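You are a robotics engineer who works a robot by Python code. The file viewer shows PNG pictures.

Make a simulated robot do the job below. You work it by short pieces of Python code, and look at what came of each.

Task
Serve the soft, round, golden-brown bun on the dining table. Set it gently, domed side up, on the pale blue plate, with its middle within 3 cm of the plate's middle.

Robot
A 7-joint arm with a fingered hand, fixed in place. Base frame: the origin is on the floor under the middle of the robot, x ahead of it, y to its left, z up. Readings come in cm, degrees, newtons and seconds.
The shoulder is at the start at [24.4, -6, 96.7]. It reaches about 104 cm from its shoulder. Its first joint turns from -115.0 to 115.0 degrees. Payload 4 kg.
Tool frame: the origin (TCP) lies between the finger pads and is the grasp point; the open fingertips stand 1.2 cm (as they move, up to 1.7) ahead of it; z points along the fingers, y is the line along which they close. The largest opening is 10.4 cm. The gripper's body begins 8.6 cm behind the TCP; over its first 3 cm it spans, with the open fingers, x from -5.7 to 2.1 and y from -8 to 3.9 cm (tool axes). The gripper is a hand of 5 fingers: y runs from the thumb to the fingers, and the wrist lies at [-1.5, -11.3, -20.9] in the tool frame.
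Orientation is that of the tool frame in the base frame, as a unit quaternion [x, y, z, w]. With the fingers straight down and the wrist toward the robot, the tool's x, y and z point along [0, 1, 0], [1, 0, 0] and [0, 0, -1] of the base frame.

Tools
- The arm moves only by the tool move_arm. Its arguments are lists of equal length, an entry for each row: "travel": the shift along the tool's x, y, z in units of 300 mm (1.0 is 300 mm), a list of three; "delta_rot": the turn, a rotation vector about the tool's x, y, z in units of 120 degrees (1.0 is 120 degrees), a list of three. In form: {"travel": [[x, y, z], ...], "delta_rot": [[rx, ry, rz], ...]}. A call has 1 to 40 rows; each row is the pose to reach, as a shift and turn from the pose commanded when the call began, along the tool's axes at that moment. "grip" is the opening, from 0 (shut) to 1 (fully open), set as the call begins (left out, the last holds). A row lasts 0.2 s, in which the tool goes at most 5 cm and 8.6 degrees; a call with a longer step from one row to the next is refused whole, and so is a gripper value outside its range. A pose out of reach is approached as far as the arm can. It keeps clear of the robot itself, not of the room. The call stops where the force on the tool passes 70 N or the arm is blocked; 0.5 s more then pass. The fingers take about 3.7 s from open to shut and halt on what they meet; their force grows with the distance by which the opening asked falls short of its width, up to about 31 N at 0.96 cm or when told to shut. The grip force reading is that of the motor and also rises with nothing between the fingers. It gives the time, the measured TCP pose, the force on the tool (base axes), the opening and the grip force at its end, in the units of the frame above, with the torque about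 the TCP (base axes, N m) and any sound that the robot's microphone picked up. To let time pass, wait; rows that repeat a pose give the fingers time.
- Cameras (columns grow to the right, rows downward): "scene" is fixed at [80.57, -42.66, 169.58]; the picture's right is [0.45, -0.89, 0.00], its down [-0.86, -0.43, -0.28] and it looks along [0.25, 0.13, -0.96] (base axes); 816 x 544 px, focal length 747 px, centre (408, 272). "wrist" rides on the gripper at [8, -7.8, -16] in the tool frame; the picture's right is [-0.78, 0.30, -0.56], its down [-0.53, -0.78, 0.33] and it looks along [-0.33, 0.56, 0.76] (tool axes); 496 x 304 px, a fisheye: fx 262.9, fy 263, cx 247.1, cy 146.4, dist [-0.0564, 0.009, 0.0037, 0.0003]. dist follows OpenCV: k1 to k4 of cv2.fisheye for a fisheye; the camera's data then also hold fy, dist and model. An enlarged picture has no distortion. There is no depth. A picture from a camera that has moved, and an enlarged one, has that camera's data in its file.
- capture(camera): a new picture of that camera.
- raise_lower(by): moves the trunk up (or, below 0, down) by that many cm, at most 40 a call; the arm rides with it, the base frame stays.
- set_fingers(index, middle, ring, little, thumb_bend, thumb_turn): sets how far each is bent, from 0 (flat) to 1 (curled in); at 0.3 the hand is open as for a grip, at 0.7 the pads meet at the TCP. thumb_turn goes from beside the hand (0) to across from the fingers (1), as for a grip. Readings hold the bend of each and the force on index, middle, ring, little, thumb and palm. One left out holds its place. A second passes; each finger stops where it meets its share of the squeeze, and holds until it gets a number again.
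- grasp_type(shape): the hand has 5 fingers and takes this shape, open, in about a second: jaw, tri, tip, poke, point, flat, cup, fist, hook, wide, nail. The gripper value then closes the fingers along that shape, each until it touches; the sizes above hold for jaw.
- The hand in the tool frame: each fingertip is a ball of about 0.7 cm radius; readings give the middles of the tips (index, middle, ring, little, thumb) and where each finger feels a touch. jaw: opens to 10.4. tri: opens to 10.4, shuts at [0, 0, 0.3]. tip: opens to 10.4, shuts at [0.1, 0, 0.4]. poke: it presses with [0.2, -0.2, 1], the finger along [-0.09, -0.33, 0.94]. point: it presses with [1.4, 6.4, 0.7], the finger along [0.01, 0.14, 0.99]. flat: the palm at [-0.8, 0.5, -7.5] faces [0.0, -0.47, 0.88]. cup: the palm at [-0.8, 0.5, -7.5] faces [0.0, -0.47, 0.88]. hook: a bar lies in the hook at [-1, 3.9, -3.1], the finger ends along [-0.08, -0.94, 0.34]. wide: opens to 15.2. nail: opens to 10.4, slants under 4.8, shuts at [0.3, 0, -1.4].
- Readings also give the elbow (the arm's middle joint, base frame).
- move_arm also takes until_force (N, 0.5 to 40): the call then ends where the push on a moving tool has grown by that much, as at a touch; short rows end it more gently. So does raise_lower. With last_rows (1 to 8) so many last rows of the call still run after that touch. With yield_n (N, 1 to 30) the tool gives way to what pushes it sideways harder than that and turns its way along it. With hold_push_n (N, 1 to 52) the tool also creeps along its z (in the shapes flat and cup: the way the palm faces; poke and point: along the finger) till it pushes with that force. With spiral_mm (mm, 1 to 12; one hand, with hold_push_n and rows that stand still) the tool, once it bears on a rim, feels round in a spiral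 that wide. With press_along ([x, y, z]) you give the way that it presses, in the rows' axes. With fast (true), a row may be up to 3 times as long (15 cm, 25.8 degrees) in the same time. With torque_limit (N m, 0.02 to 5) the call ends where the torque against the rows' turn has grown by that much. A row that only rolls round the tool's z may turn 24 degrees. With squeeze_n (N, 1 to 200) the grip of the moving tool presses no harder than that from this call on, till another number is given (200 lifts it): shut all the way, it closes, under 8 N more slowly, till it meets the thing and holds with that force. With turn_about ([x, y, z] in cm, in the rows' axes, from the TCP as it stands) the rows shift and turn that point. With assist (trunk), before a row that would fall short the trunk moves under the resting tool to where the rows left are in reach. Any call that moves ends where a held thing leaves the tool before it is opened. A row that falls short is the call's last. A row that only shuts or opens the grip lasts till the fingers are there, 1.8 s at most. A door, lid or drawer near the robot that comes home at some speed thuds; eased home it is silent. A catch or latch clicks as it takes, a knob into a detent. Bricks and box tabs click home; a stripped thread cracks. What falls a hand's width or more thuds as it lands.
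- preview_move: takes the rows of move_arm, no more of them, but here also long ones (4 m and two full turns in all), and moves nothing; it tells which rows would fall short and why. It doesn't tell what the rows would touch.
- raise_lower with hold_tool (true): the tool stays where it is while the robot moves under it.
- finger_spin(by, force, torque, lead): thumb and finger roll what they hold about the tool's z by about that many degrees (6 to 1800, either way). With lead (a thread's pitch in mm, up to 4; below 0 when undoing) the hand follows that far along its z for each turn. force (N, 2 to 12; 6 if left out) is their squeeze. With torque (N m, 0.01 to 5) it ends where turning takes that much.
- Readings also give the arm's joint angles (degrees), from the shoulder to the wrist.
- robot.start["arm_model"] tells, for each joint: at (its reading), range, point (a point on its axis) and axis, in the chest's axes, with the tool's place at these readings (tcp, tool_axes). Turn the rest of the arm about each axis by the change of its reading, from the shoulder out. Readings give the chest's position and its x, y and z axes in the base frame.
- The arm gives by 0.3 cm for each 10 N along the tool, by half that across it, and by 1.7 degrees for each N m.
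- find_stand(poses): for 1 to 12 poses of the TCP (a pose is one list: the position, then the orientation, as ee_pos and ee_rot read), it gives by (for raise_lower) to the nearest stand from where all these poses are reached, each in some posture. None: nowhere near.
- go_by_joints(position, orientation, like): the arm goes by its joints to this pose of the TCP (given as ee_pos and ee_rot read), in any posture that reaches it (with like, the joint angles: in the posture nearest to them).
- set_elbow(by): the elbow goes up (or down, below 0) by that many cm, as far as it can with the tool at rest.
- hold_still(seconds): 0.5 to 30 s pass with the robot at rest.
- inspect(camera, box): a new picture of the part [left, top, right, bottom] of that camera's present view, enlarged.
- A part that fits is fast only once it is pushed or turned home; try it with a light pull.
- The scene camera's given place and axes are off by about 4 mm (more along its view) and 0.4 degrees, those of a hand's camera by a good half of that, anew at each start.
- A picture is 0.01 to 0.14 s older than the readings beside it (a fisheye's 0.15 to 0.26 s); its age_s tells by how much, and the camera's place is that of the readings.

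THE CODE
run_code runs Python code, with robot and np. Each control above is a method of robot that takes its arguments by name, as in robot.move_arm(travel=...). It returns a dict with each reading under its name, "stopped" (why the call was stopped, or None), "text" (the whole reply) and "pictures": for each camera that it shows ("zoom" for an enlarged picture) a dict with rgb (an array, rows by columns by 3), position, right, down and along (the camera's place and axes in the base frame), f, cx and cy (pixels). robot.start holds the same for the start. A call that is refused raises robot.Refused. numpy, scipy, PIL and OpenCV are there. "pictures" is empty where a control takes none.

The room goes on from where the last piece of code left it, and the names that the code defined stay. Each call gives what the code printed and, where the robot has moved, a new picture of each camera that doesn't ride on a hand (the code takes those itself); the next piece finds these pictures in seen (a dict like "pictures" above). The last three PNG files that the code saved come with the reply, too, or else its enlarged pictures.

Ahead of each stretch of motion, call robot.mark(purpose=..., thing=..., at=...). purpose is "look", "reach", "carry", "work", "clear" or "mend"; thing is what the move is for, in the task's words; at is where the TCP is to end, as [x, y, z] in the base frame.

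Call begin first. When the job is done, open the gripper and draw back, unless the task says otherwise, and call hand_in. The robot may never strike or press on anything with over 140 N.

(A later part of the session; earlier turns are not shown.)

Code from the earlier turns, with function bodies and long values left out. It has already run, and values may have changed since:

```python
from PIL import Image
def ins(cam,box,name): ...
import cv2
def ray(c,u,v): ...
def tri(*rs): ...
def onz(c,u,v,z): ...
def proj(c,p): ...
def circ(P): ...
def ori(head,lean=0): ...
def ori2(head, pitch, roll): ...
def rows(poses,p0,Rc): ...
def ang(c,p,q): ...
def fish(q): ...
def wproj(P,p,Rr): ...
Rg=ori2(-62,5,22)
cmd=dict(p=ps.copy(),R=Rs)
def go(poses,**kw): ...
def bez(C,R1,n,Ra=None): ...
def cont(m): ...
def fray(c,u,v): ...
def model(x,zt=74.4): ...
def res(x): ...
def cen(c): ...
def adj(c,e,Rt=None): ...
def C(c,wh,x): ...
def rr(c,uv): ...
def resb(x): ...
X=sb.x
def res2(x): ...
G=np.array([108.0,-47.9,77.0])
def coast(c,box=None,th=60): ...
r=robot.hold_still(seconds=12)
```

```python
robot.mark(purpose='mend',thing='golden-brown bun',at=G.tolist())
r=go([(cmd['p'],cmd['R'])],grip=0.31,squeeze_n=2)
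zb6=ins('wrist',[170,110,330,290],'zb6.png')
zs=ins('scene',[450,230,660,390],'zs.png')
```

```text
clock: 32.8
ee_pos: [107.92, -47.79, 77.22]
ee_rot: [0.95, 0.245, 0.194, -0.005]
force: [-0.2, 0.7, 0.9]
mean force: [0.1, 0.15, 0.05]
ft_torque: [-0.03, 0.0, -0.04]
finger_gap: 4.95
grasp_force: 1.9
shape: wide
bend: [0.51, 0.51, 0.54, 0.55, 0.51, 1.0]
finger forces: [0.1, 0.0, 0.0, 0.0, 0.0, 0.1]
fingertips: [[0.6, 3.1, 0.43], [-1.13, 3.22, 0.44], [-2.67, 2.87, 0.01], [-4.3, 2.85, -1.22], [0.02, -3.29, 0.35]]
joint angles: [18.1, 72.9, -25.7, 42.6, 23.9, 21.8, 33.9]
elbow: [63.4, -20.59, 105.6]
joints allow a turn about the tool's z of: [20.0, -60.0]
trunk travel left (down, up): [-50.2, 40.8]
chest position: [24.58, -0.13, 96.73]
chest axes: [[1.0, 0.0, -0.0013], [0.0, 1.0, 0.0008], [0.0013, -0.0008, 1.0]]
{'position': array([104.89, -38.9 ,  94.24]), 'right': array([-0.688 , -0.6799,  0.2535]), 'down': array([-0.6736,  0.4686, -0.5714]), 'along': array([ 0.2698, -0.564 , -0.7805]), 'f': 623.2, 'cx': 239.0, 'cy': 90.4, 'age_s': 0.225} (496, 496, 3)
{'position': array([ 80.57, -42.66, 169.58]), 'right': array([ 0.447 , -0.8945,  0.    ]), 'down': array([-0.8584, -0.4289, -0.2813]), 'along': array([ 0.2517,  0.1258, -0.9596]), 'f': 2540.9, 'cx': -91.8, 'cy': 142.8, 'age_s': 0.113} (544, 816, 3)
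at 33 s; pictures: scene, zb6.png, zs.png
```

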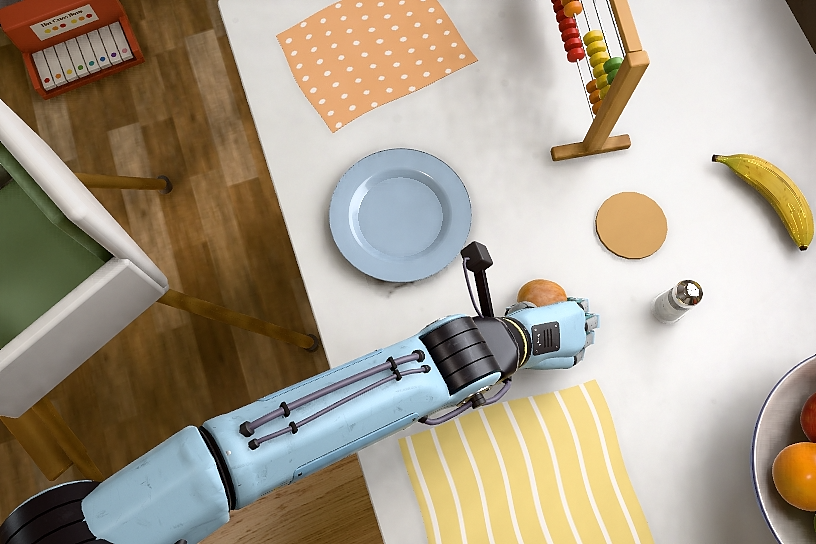

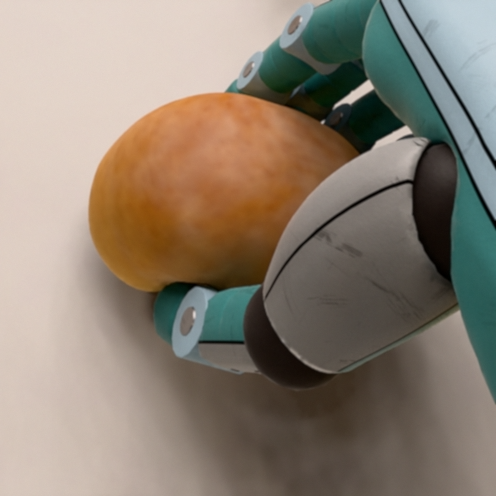

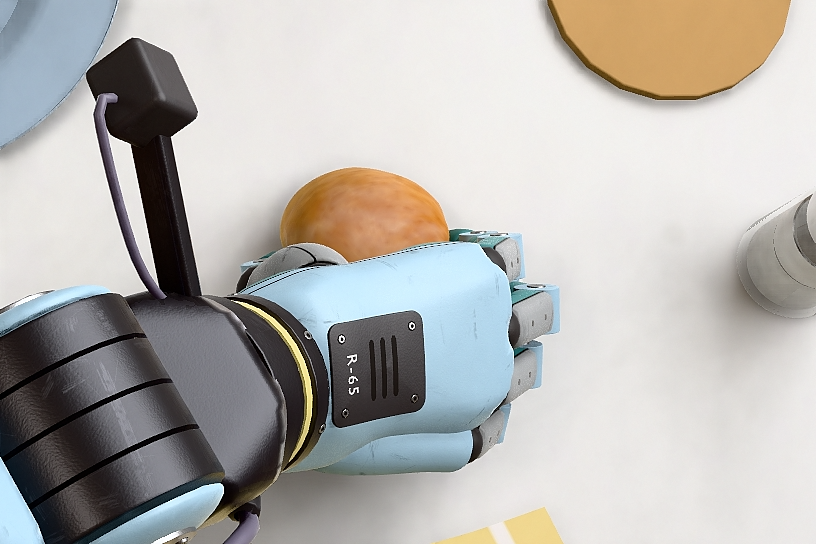

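```python
Rp=ori2(-48,5,22)
PL=np.array([111.86,-25.4,0])+np.array([np.cos(np.radians(42)),np.sin(np.radians(42)),0])*0.45+np.array([0.05,-0.08,77.6])
robot.mark(purpose='carry',thing='golden-brown bun',at=PL.tolist())
L=G+np.array([0.05,0.3,4.0])
r=go(bez([cmd['p'],G+[0,0,3],L],Rg,7))
zb7=ins('wrist',[170,110,330,290],'zb7.png')
zs=ins('scene',[450,230,660,390],'zs.png')
```

```text
clock: 34.6
ee_pos: [107.88, -47.58, 81.14]
ee_rot: [0.95, 0.245, 0.194, -0.005]
force: [0.5, -0.2, -1.2]
ft_torque: [-0.02, -0.03, -0.01]
finger_gap: 4.6
grasp_force: 0.6
shape: wide
bend: [0.52, 0.52, 0.56, 0.57, 0.53, 1.0]
finger forces: [0.0, 0.0, 0.0, 0.1, 0.0, 0.1]
fingertips: [[0.57, 2.98, 0.46], [-1.06, 3.07, 0.36], [-2.9, 2.64, 0.07], [-4.4, 2.66, -1.17], [0.02, -3.2, 0.28]]
joint angles: [17.5, 69.8, -26.3, 43.2, 23.4, 24.4, 34.1]
elbow: [63.2, -20.38, 108.2]
joints allow a turn about the tool's z of: [20.0, -60.0]
trunk travel left (down, up): [-50.2, 40.8]
chest position: [24.58, -0.13, 96.73]
chest axes: [[1.0, 0.0, -0.0013], [0.0, 1.0, 0.0008], [0.0013, -0.0008, 1.0]]
{'position': array([105.1 , -38.46,  98.17]), 'right': array([-0.6865, -0.681 ,  0.2548]), 'down': array([-0.6746,  0.4658, -0.5727]), 'along': array([ 0.2714, -0.5651, -0.7792]), 'f': 623.2, 'cx': 239.0, 'cy': 90.4, 'age_s': 0.249} (496, 496, 3)
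{'position': array([ 80.57, -42.66, 169.58]), 'right': array([ 0.447 , -0.8945,  0.    ]), 'down': array([-0.8584, -0.4289, -0.2813]), 'along': array([ 0.2517,  0.1258, -0.9596]), 'f': 2540.9, 'cx': -91.8, 'cy': 142.8, 'age_s': 0.104} (544, 816, 3)
at 35 s; pictures: scene, zb7.png, zs.png
```

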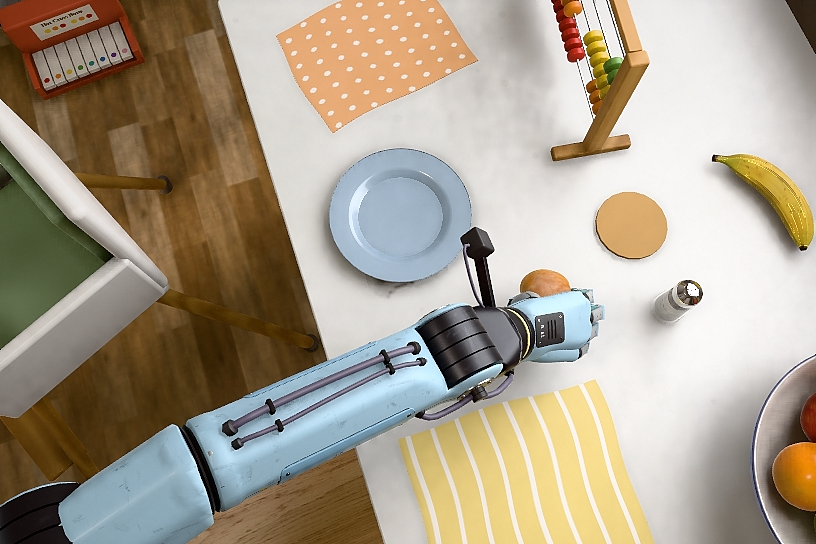

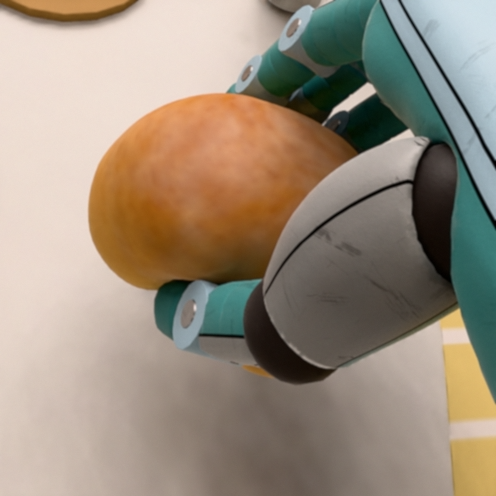

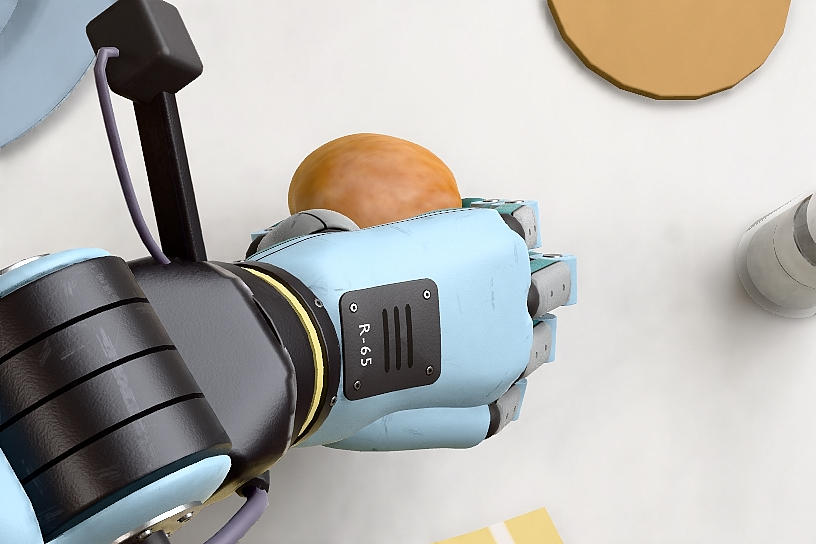

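```python
PL[2]=77.55
A=PL+[0,0,1.2]
path=bez([cmd['p'],cmd['p']+[0.5,3,3.5],PL+[-0.2,-1,9],PL+[0,0,6],A],Rp,16)
path=path[:-1]+[(PL+[0,0,h],Rp) for h in (0.95,0.55,0.25,0.08,0)]
print(np.array([p for p,_ in path]).round(1))
pv=robot.preview_move(**rows(path,cmd['p'],cmd['R']))['text'];print(pv)
if pv.startswith('every'):
    robot.mark(purpose='carry',thing='golden-brown bun',at=PL.tolist())
    r=go(path)
    zb8=ins('wrist',[170,110,330,290],'zb8.png')
    w3=robot.capture(camera='wrist')['pictures']['wrist'];Image.fromarray(w3['rgb']).resize((992,608)).save('w3.png')
    zs=ins('scene',[310,130,490,300],'zs.png')
```

```text
[[108.1 -47.4  81.2]
 [108.2 -46.7  81.7]
 [108.4 -45.6  82.3]
 [108.7 -44.   82.9]
 [109.1 -42.   83.5]
 [109.5 -39.9  83.9]
 [109.9 -37.5  84.3]
 [110.4 -35.   84.5]
 [110.8 -32.6  84.5]
 [111.3 -30.2  84.3]
 [111.7 -28.   83.7]
 [112.  -26.3  82.7]
 [112.2 -25.5  81.2]
 [112.2 -25.2  79.9]
 [112.2 -25.2  79.1]
 [112.2 -25.2  78.5]
 [112.2 -25.2  78.1]
 [112.2 -25.2  77.8]
 [112.2 -25.2  77.6]
 [112.2 -25.2  77.6]]
every row is in reach
fingertips at the last pose, as now bent (base frame): [[114.7, -26.9, 77.8], [113.7, -28.1, 77.1], [112.1, -28.9, 76.7], [110.7, -30.1, 77.4], [110.2, -22.7, 77.1]]
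clock: 39.0
ee_pos: [112.2, -25.05, 77.51]
ee_rot: [0.913, 0.359, 0.192, -0.03]
force: [0.1, -0.5, 1.3]
ft_torque: [0.02, 0.01, 0.0]
finger_gap: 4.54
grasp_force: 1.0
shape: wide
bend: [0.52, 0.52, 0.56, 0.57, 0.53, 1.0]
finger forces: [0.0, 0.0, 0.0, 0.0, 0.1, 0.1]
fingertips: [[0.57, 2.98, 0.46], [-1.13, 2.98, 0.4], [-2.77, 2.52, 0.13], [-4.29, 2.6, -1.12], [0.14, -3.12, 0.3]]
joint angles: [2.6, 65.3, -21.3, 58.1, 21.3, 13.5, 32.0]
elbow: [64.49, -9.17, 111.37]
joints allow a turn about the tool's z of: [40.0, -80.0]
trunk travel left (down, up): [-50.2, 40.8]
chest position: [24.57, -0.09, 96.74]
chest axes: [[1.0, 0.0, -0.0013], [0.0, 1.0, 0.0004], [0.0013, -0.0004, 1.0]]
{'position': array([107.18, -17.21,  94.67]), 'right': array([-0.5053, -0.8257,  0.2507]), 'down': array([-0.7652,  0.2945, -0.5724]), 'along': array([ 0.3989, -0.4811, -0.7807]), 'f': 623.2, 'cx': 239.0, 'cy': 90.4, 'age_s': 0.25} (496, 496, 3)
{'position': array([ 80.57, -42.66, 169.58]), 'right': array([ 0.447 , -0.8945,  0.    ]), 'down': array([-0.8584, -0.4289, -0.2813]), 'along': array([ 0.2517,  0.1258, -0.9596]), 'f': 2391.4, 'cx': 433.6, 'cy': 454.4, 'age_s': 0.105} (544, 816, 3)
at 39 s; pictures: scene, zb8.png, w3.png, zs.png
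```

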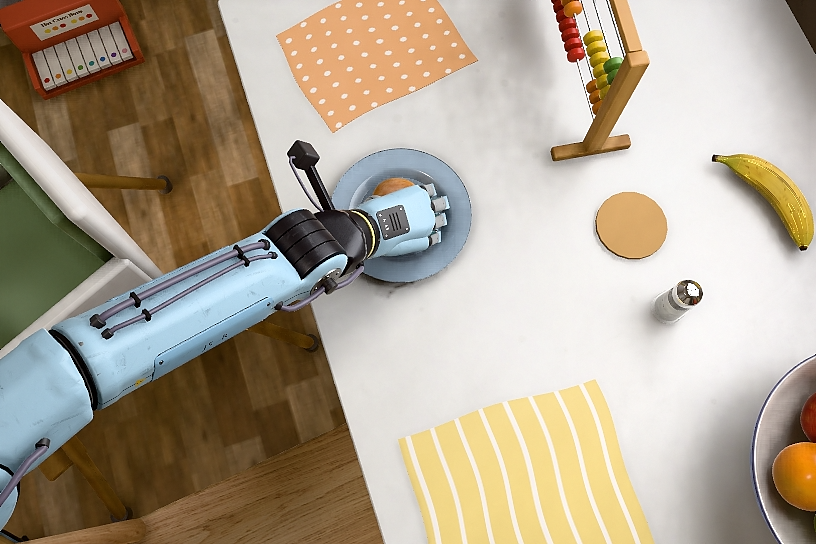

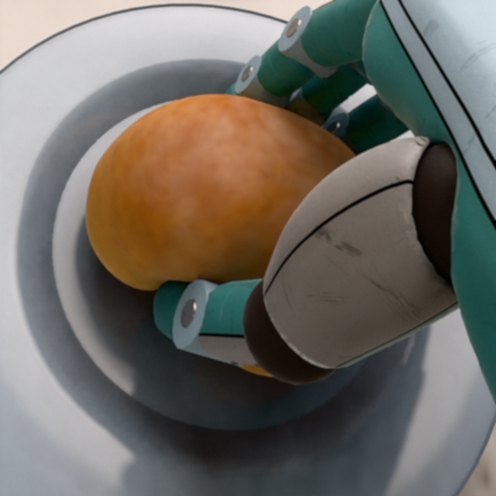

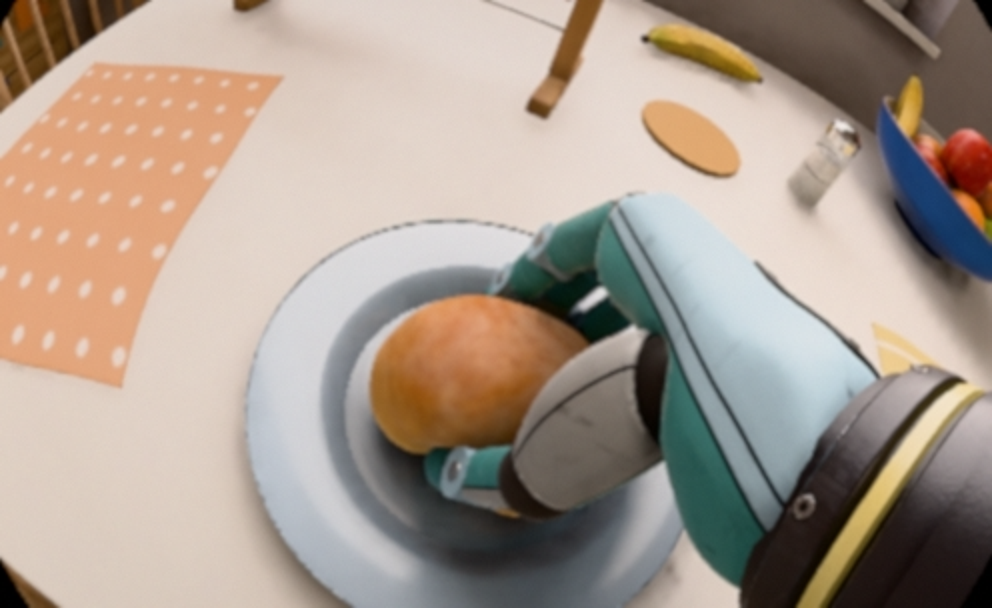

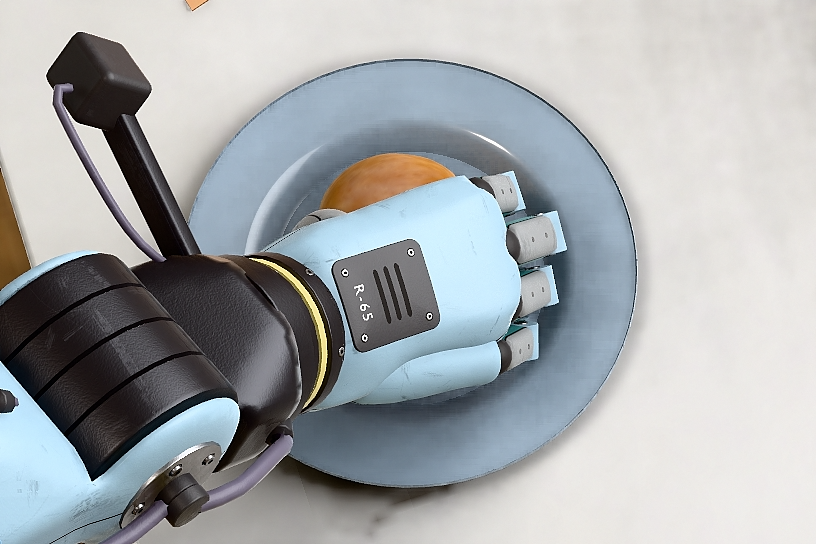

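```python
E=np.array([98.5,-15.5,91.0])
robot.mark(purpose='clear',thing='golden-brown bun',at=E.tolist())
r=go([(cmd['p'],cmd['R'])],grip=0.57)
zb9=ins('wrist',[170,110,330,290],'zb9.png')
```

```text
clock: 40.1
ee_pos: [112.24, -25.04, 77.59]
ee_rot: [0.913, 0.359, 0.192, -0.03]
force: [-0.6, 0.2, 0.2]
mean force: [0.08, -0.06, 0.42]
ft_torque: [0.01, 0.0, -0.02]
finger_gap: 8.64
grasp_force: 0.1
shape: wide
bend: [0.36, 0.37, 0.37, 0.38, 0.37, 0.98]
finger forces: [0.0, 0.0, 0.0, 0.1, 0.1, 0.0]
fingertips: [[0.6, 5.06, 0.42], [-1.13, 4.99, 0.39], [-2.85, 5.14, 0.02], [-4.3, 5.16, -1.52], [-0.02, -5.07, 0.23]]
joint angles: [2.7, 65.3, -21.2, 58.1, 21.3, 13.5, 32.0]
elbow: [64.46, -9.03, 111.04]
joints allow a turn about the tool's z of: [40.0, -80.0]
trunk travel left (down, up): [-50.2, 40.8]
chest position: [24.58, -0.09, 96.73]
chest axes: [[1.0, 0.0, -0.0014], [0.0, 1.0, 0.0004], [0.0014, -0.0004, 1.0]]
{'position': array([107.12, -17.14,  94.54]), 'right': array([-0.5054, -0.8259,  0.2498]), 'down': array([-0.7659,  0.296 , -0.5707]), 'along': array([ 0.3974, -0.4798, -0.7823]), 'f': 623.2, 'cx': 239.0, 'cy': 90.4, 'age_s': 0.238} (496, 496, 3)
at 40 s; pictures: scene, zb9.png
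```

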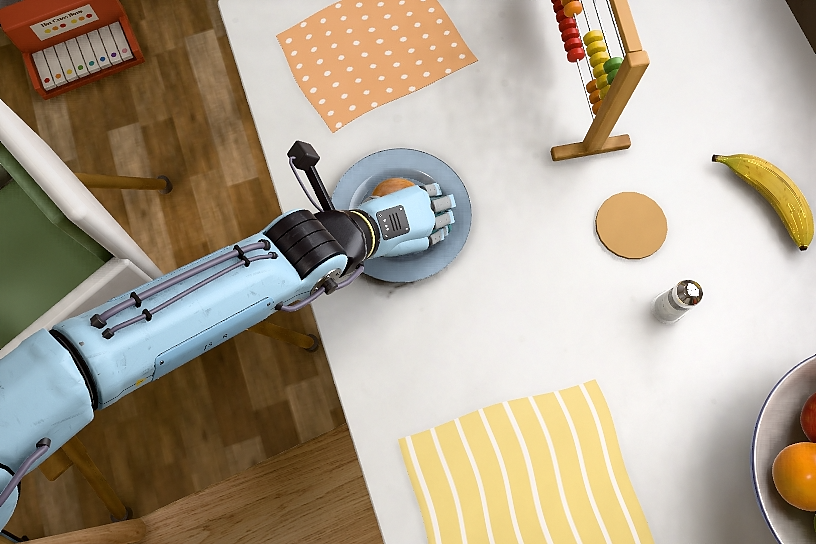

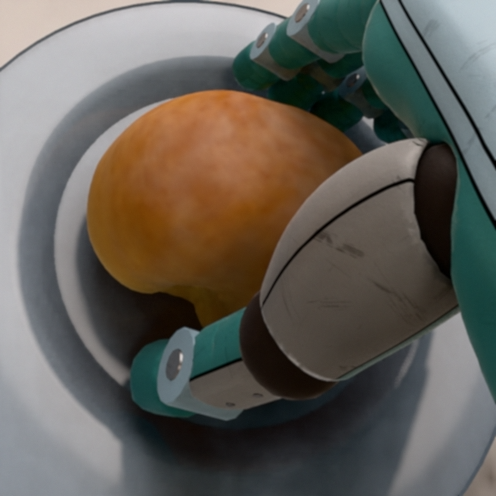

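```python
path=bez([cmd['p'],cmd['p']+[0,0,9],cmd['p']+[-1,0.7,13],E],Rp,14)
robot.mark(purpose='clear',thing='golden-brown bun',at=E.tolist())
r=go(path)
w4=robot.capture(camera='wrist')['pictures']['wrist'];Image.fromarray(w4['rgb']).resize((992,608)).save('w4.png')
zb10=ins('wrist',[140,70,280,200],'zb10.png')
zf=ins('scene',[310,130,490,300],'zs.png')
```

```text
clock: 43.5
ee_pos: [98.41, -15.49, 91.28]
ee_rot: [0.913, 0.359, 0.192, -0.03]
force: [-0.1, -0.7, -0.2]
ft_torque: [-0.02, 0.02, -0.01]
finger_gap: 8.67
grasp_force: 0.1
shape: wide
bend: [0.36, 0.37, 0.37, 0.38, 0.37, 0.98]
finger forces: [0.0, 0.1, 0.1, 0.0, 0.0, 0.0]
fingertips: [[0.6, 5.06, 0.42], [-1.13, 4.99, 0.39], [-2.85, 5.14, 0.02], [-4.3, 5.16, -1.52], [-0.02, -5.07, 0.23]]
joint angles: [-15.0, 37.2, -30.0, 94.9, 18.4, 7.2, 34.8]
elbow: [52.4, -0.59, 128.2]
joints allow a turn about the tool's z of: [120.0, -180.0]
trunk travel left (down, up): [-50.2, 40.8]
chest position: [24.6, -0.1, 96.67]
chest axes: [[1.0, 0.0, -0.0012], [0.0, 1.0, 0.0002], [0.0012, -0.0002, 1.0]]
{'position': array([ 93.47,  -7.45, 108.2 ]), 'right': array([-0.5052, -0.8257,  0.2509]), 'down': array([-0.7656,  0.2945, -0.572 ]), 'along': array([ 0.3984, -0.481 , -0.7809]), 'f': 850.7, 'cx': 384.9, 'cy': 290.5, 'age_s': 0.235} (496, 496, 3)
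{'position': array([ 80.57, -42.66, 169.58]), 'right': array([ 0.447 , -0.8945,  0.    ]), 'down': array([-0.8584, -0.4289, -0.2813]), 'along': array([ 0.2517,  0.1258, -0.9596]), 'f': 2391.4, 'cx': 433.6, 'cy': 454.4, 'age_s': 0.123} (544, 816, 3)
at 43 s; pictures: scene, w4.png, zb10.png, zs.png
```

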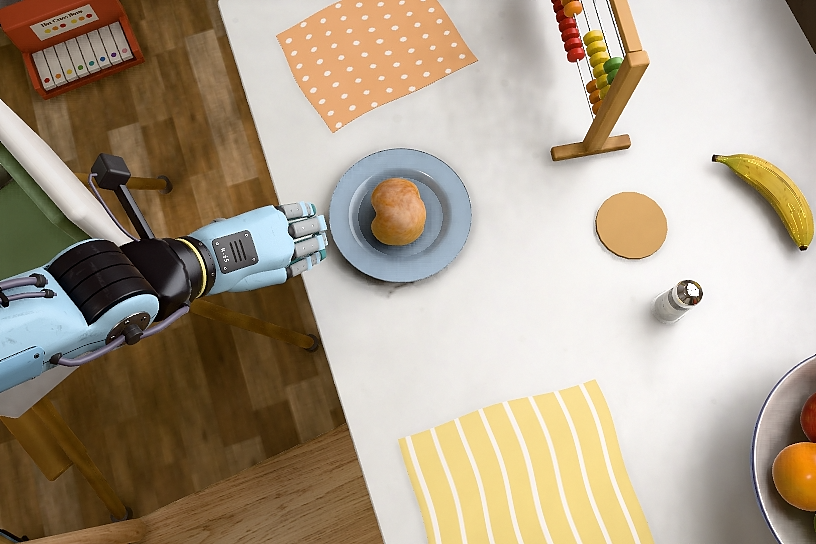

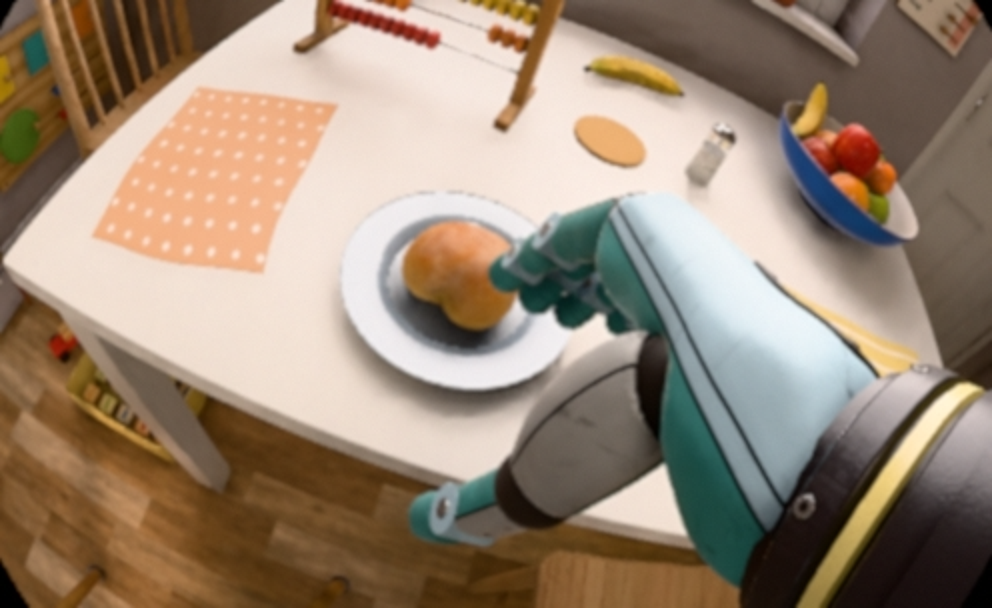

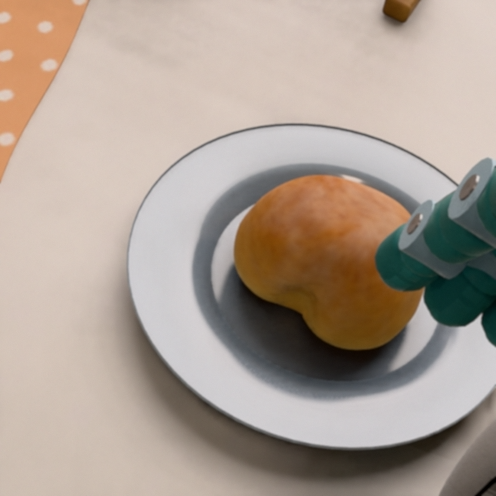

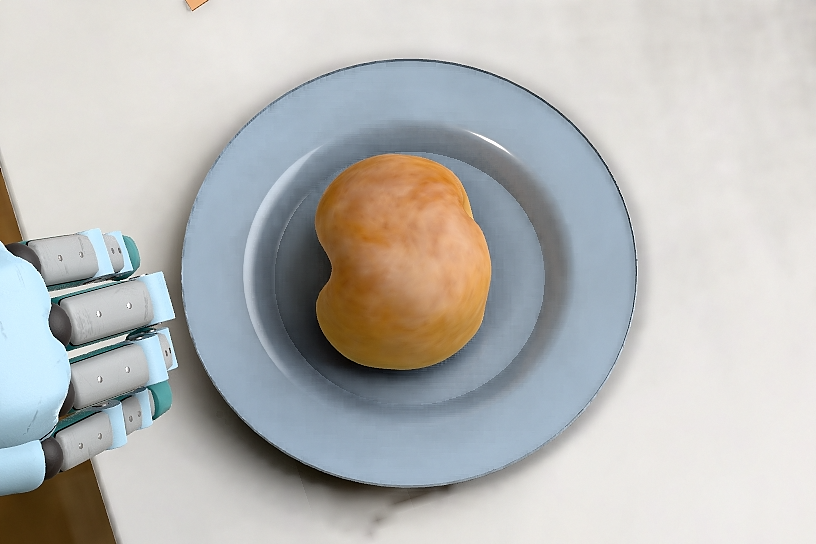

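```python
def meas(z):
    im=z['rgb'].astype(int);m=((im[...,0]-im[...,2])>50);m[:,:280]=0;m[:,540:]=0;m[:120]=0
    k=cont(m);P=np.array([onz(C(z,'s',X),*p,77.5) for p in k])[:,:2]
    c=onz(C(z,'s',X),*cen(k),77.5)[:2]
    print('centre',c.round(2),'off plate middle',np.linalg.norm(c-X[13:15]).round(2),'size',np.round(cv2.minAreaRect(P.astype(np.float32))[1],2))
meas(zf)
r=robot.hold_still(seconds=8)
zf2=ins('scene',[310,130,490,300],'zs.png');meas(zf2)
```

```text
centre [111.53 -25.19] off plate middle 0.39 size [9.43 7.18]
{'position': array([ 80.57, -42.66, 169.58]), 'right': array([ 0.447 , -0.8945,  0.    ]), 'down': array([-0.8584, -0.4289, -0.2813]), 'along': array([ 0.2517,  0.1258, -0.9596]), 'f': 2391.4, 'cx': 433.6, 'cy': 454.4, 'age_s': 0.122} (544, 816, 3)
centre [111.53 -25.19] off plate middle 0.39 size [9.43 7.18]
at 51 s; pictures: scene, zs.png
```

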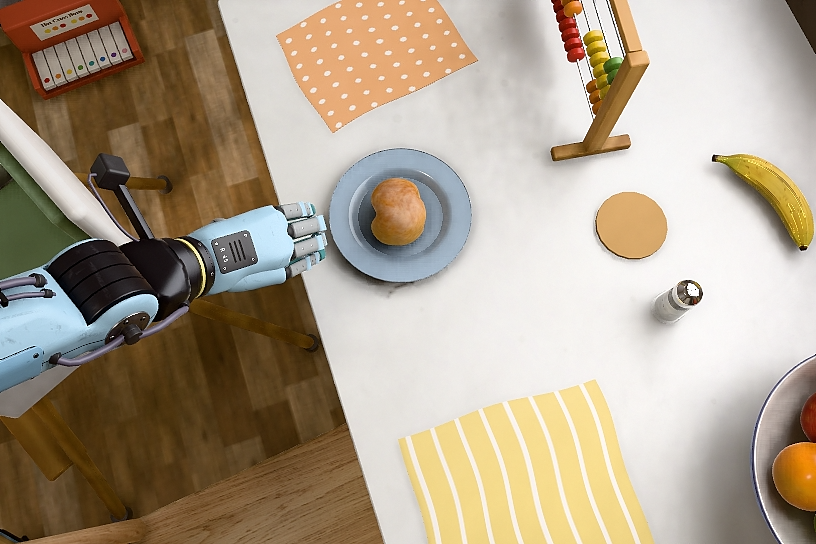

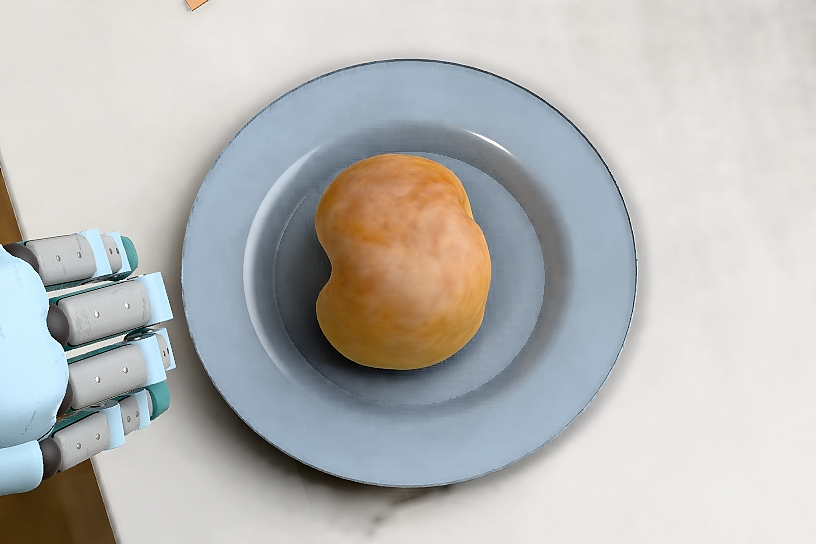

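Request:
hand_in()

```text
Handed in.
```

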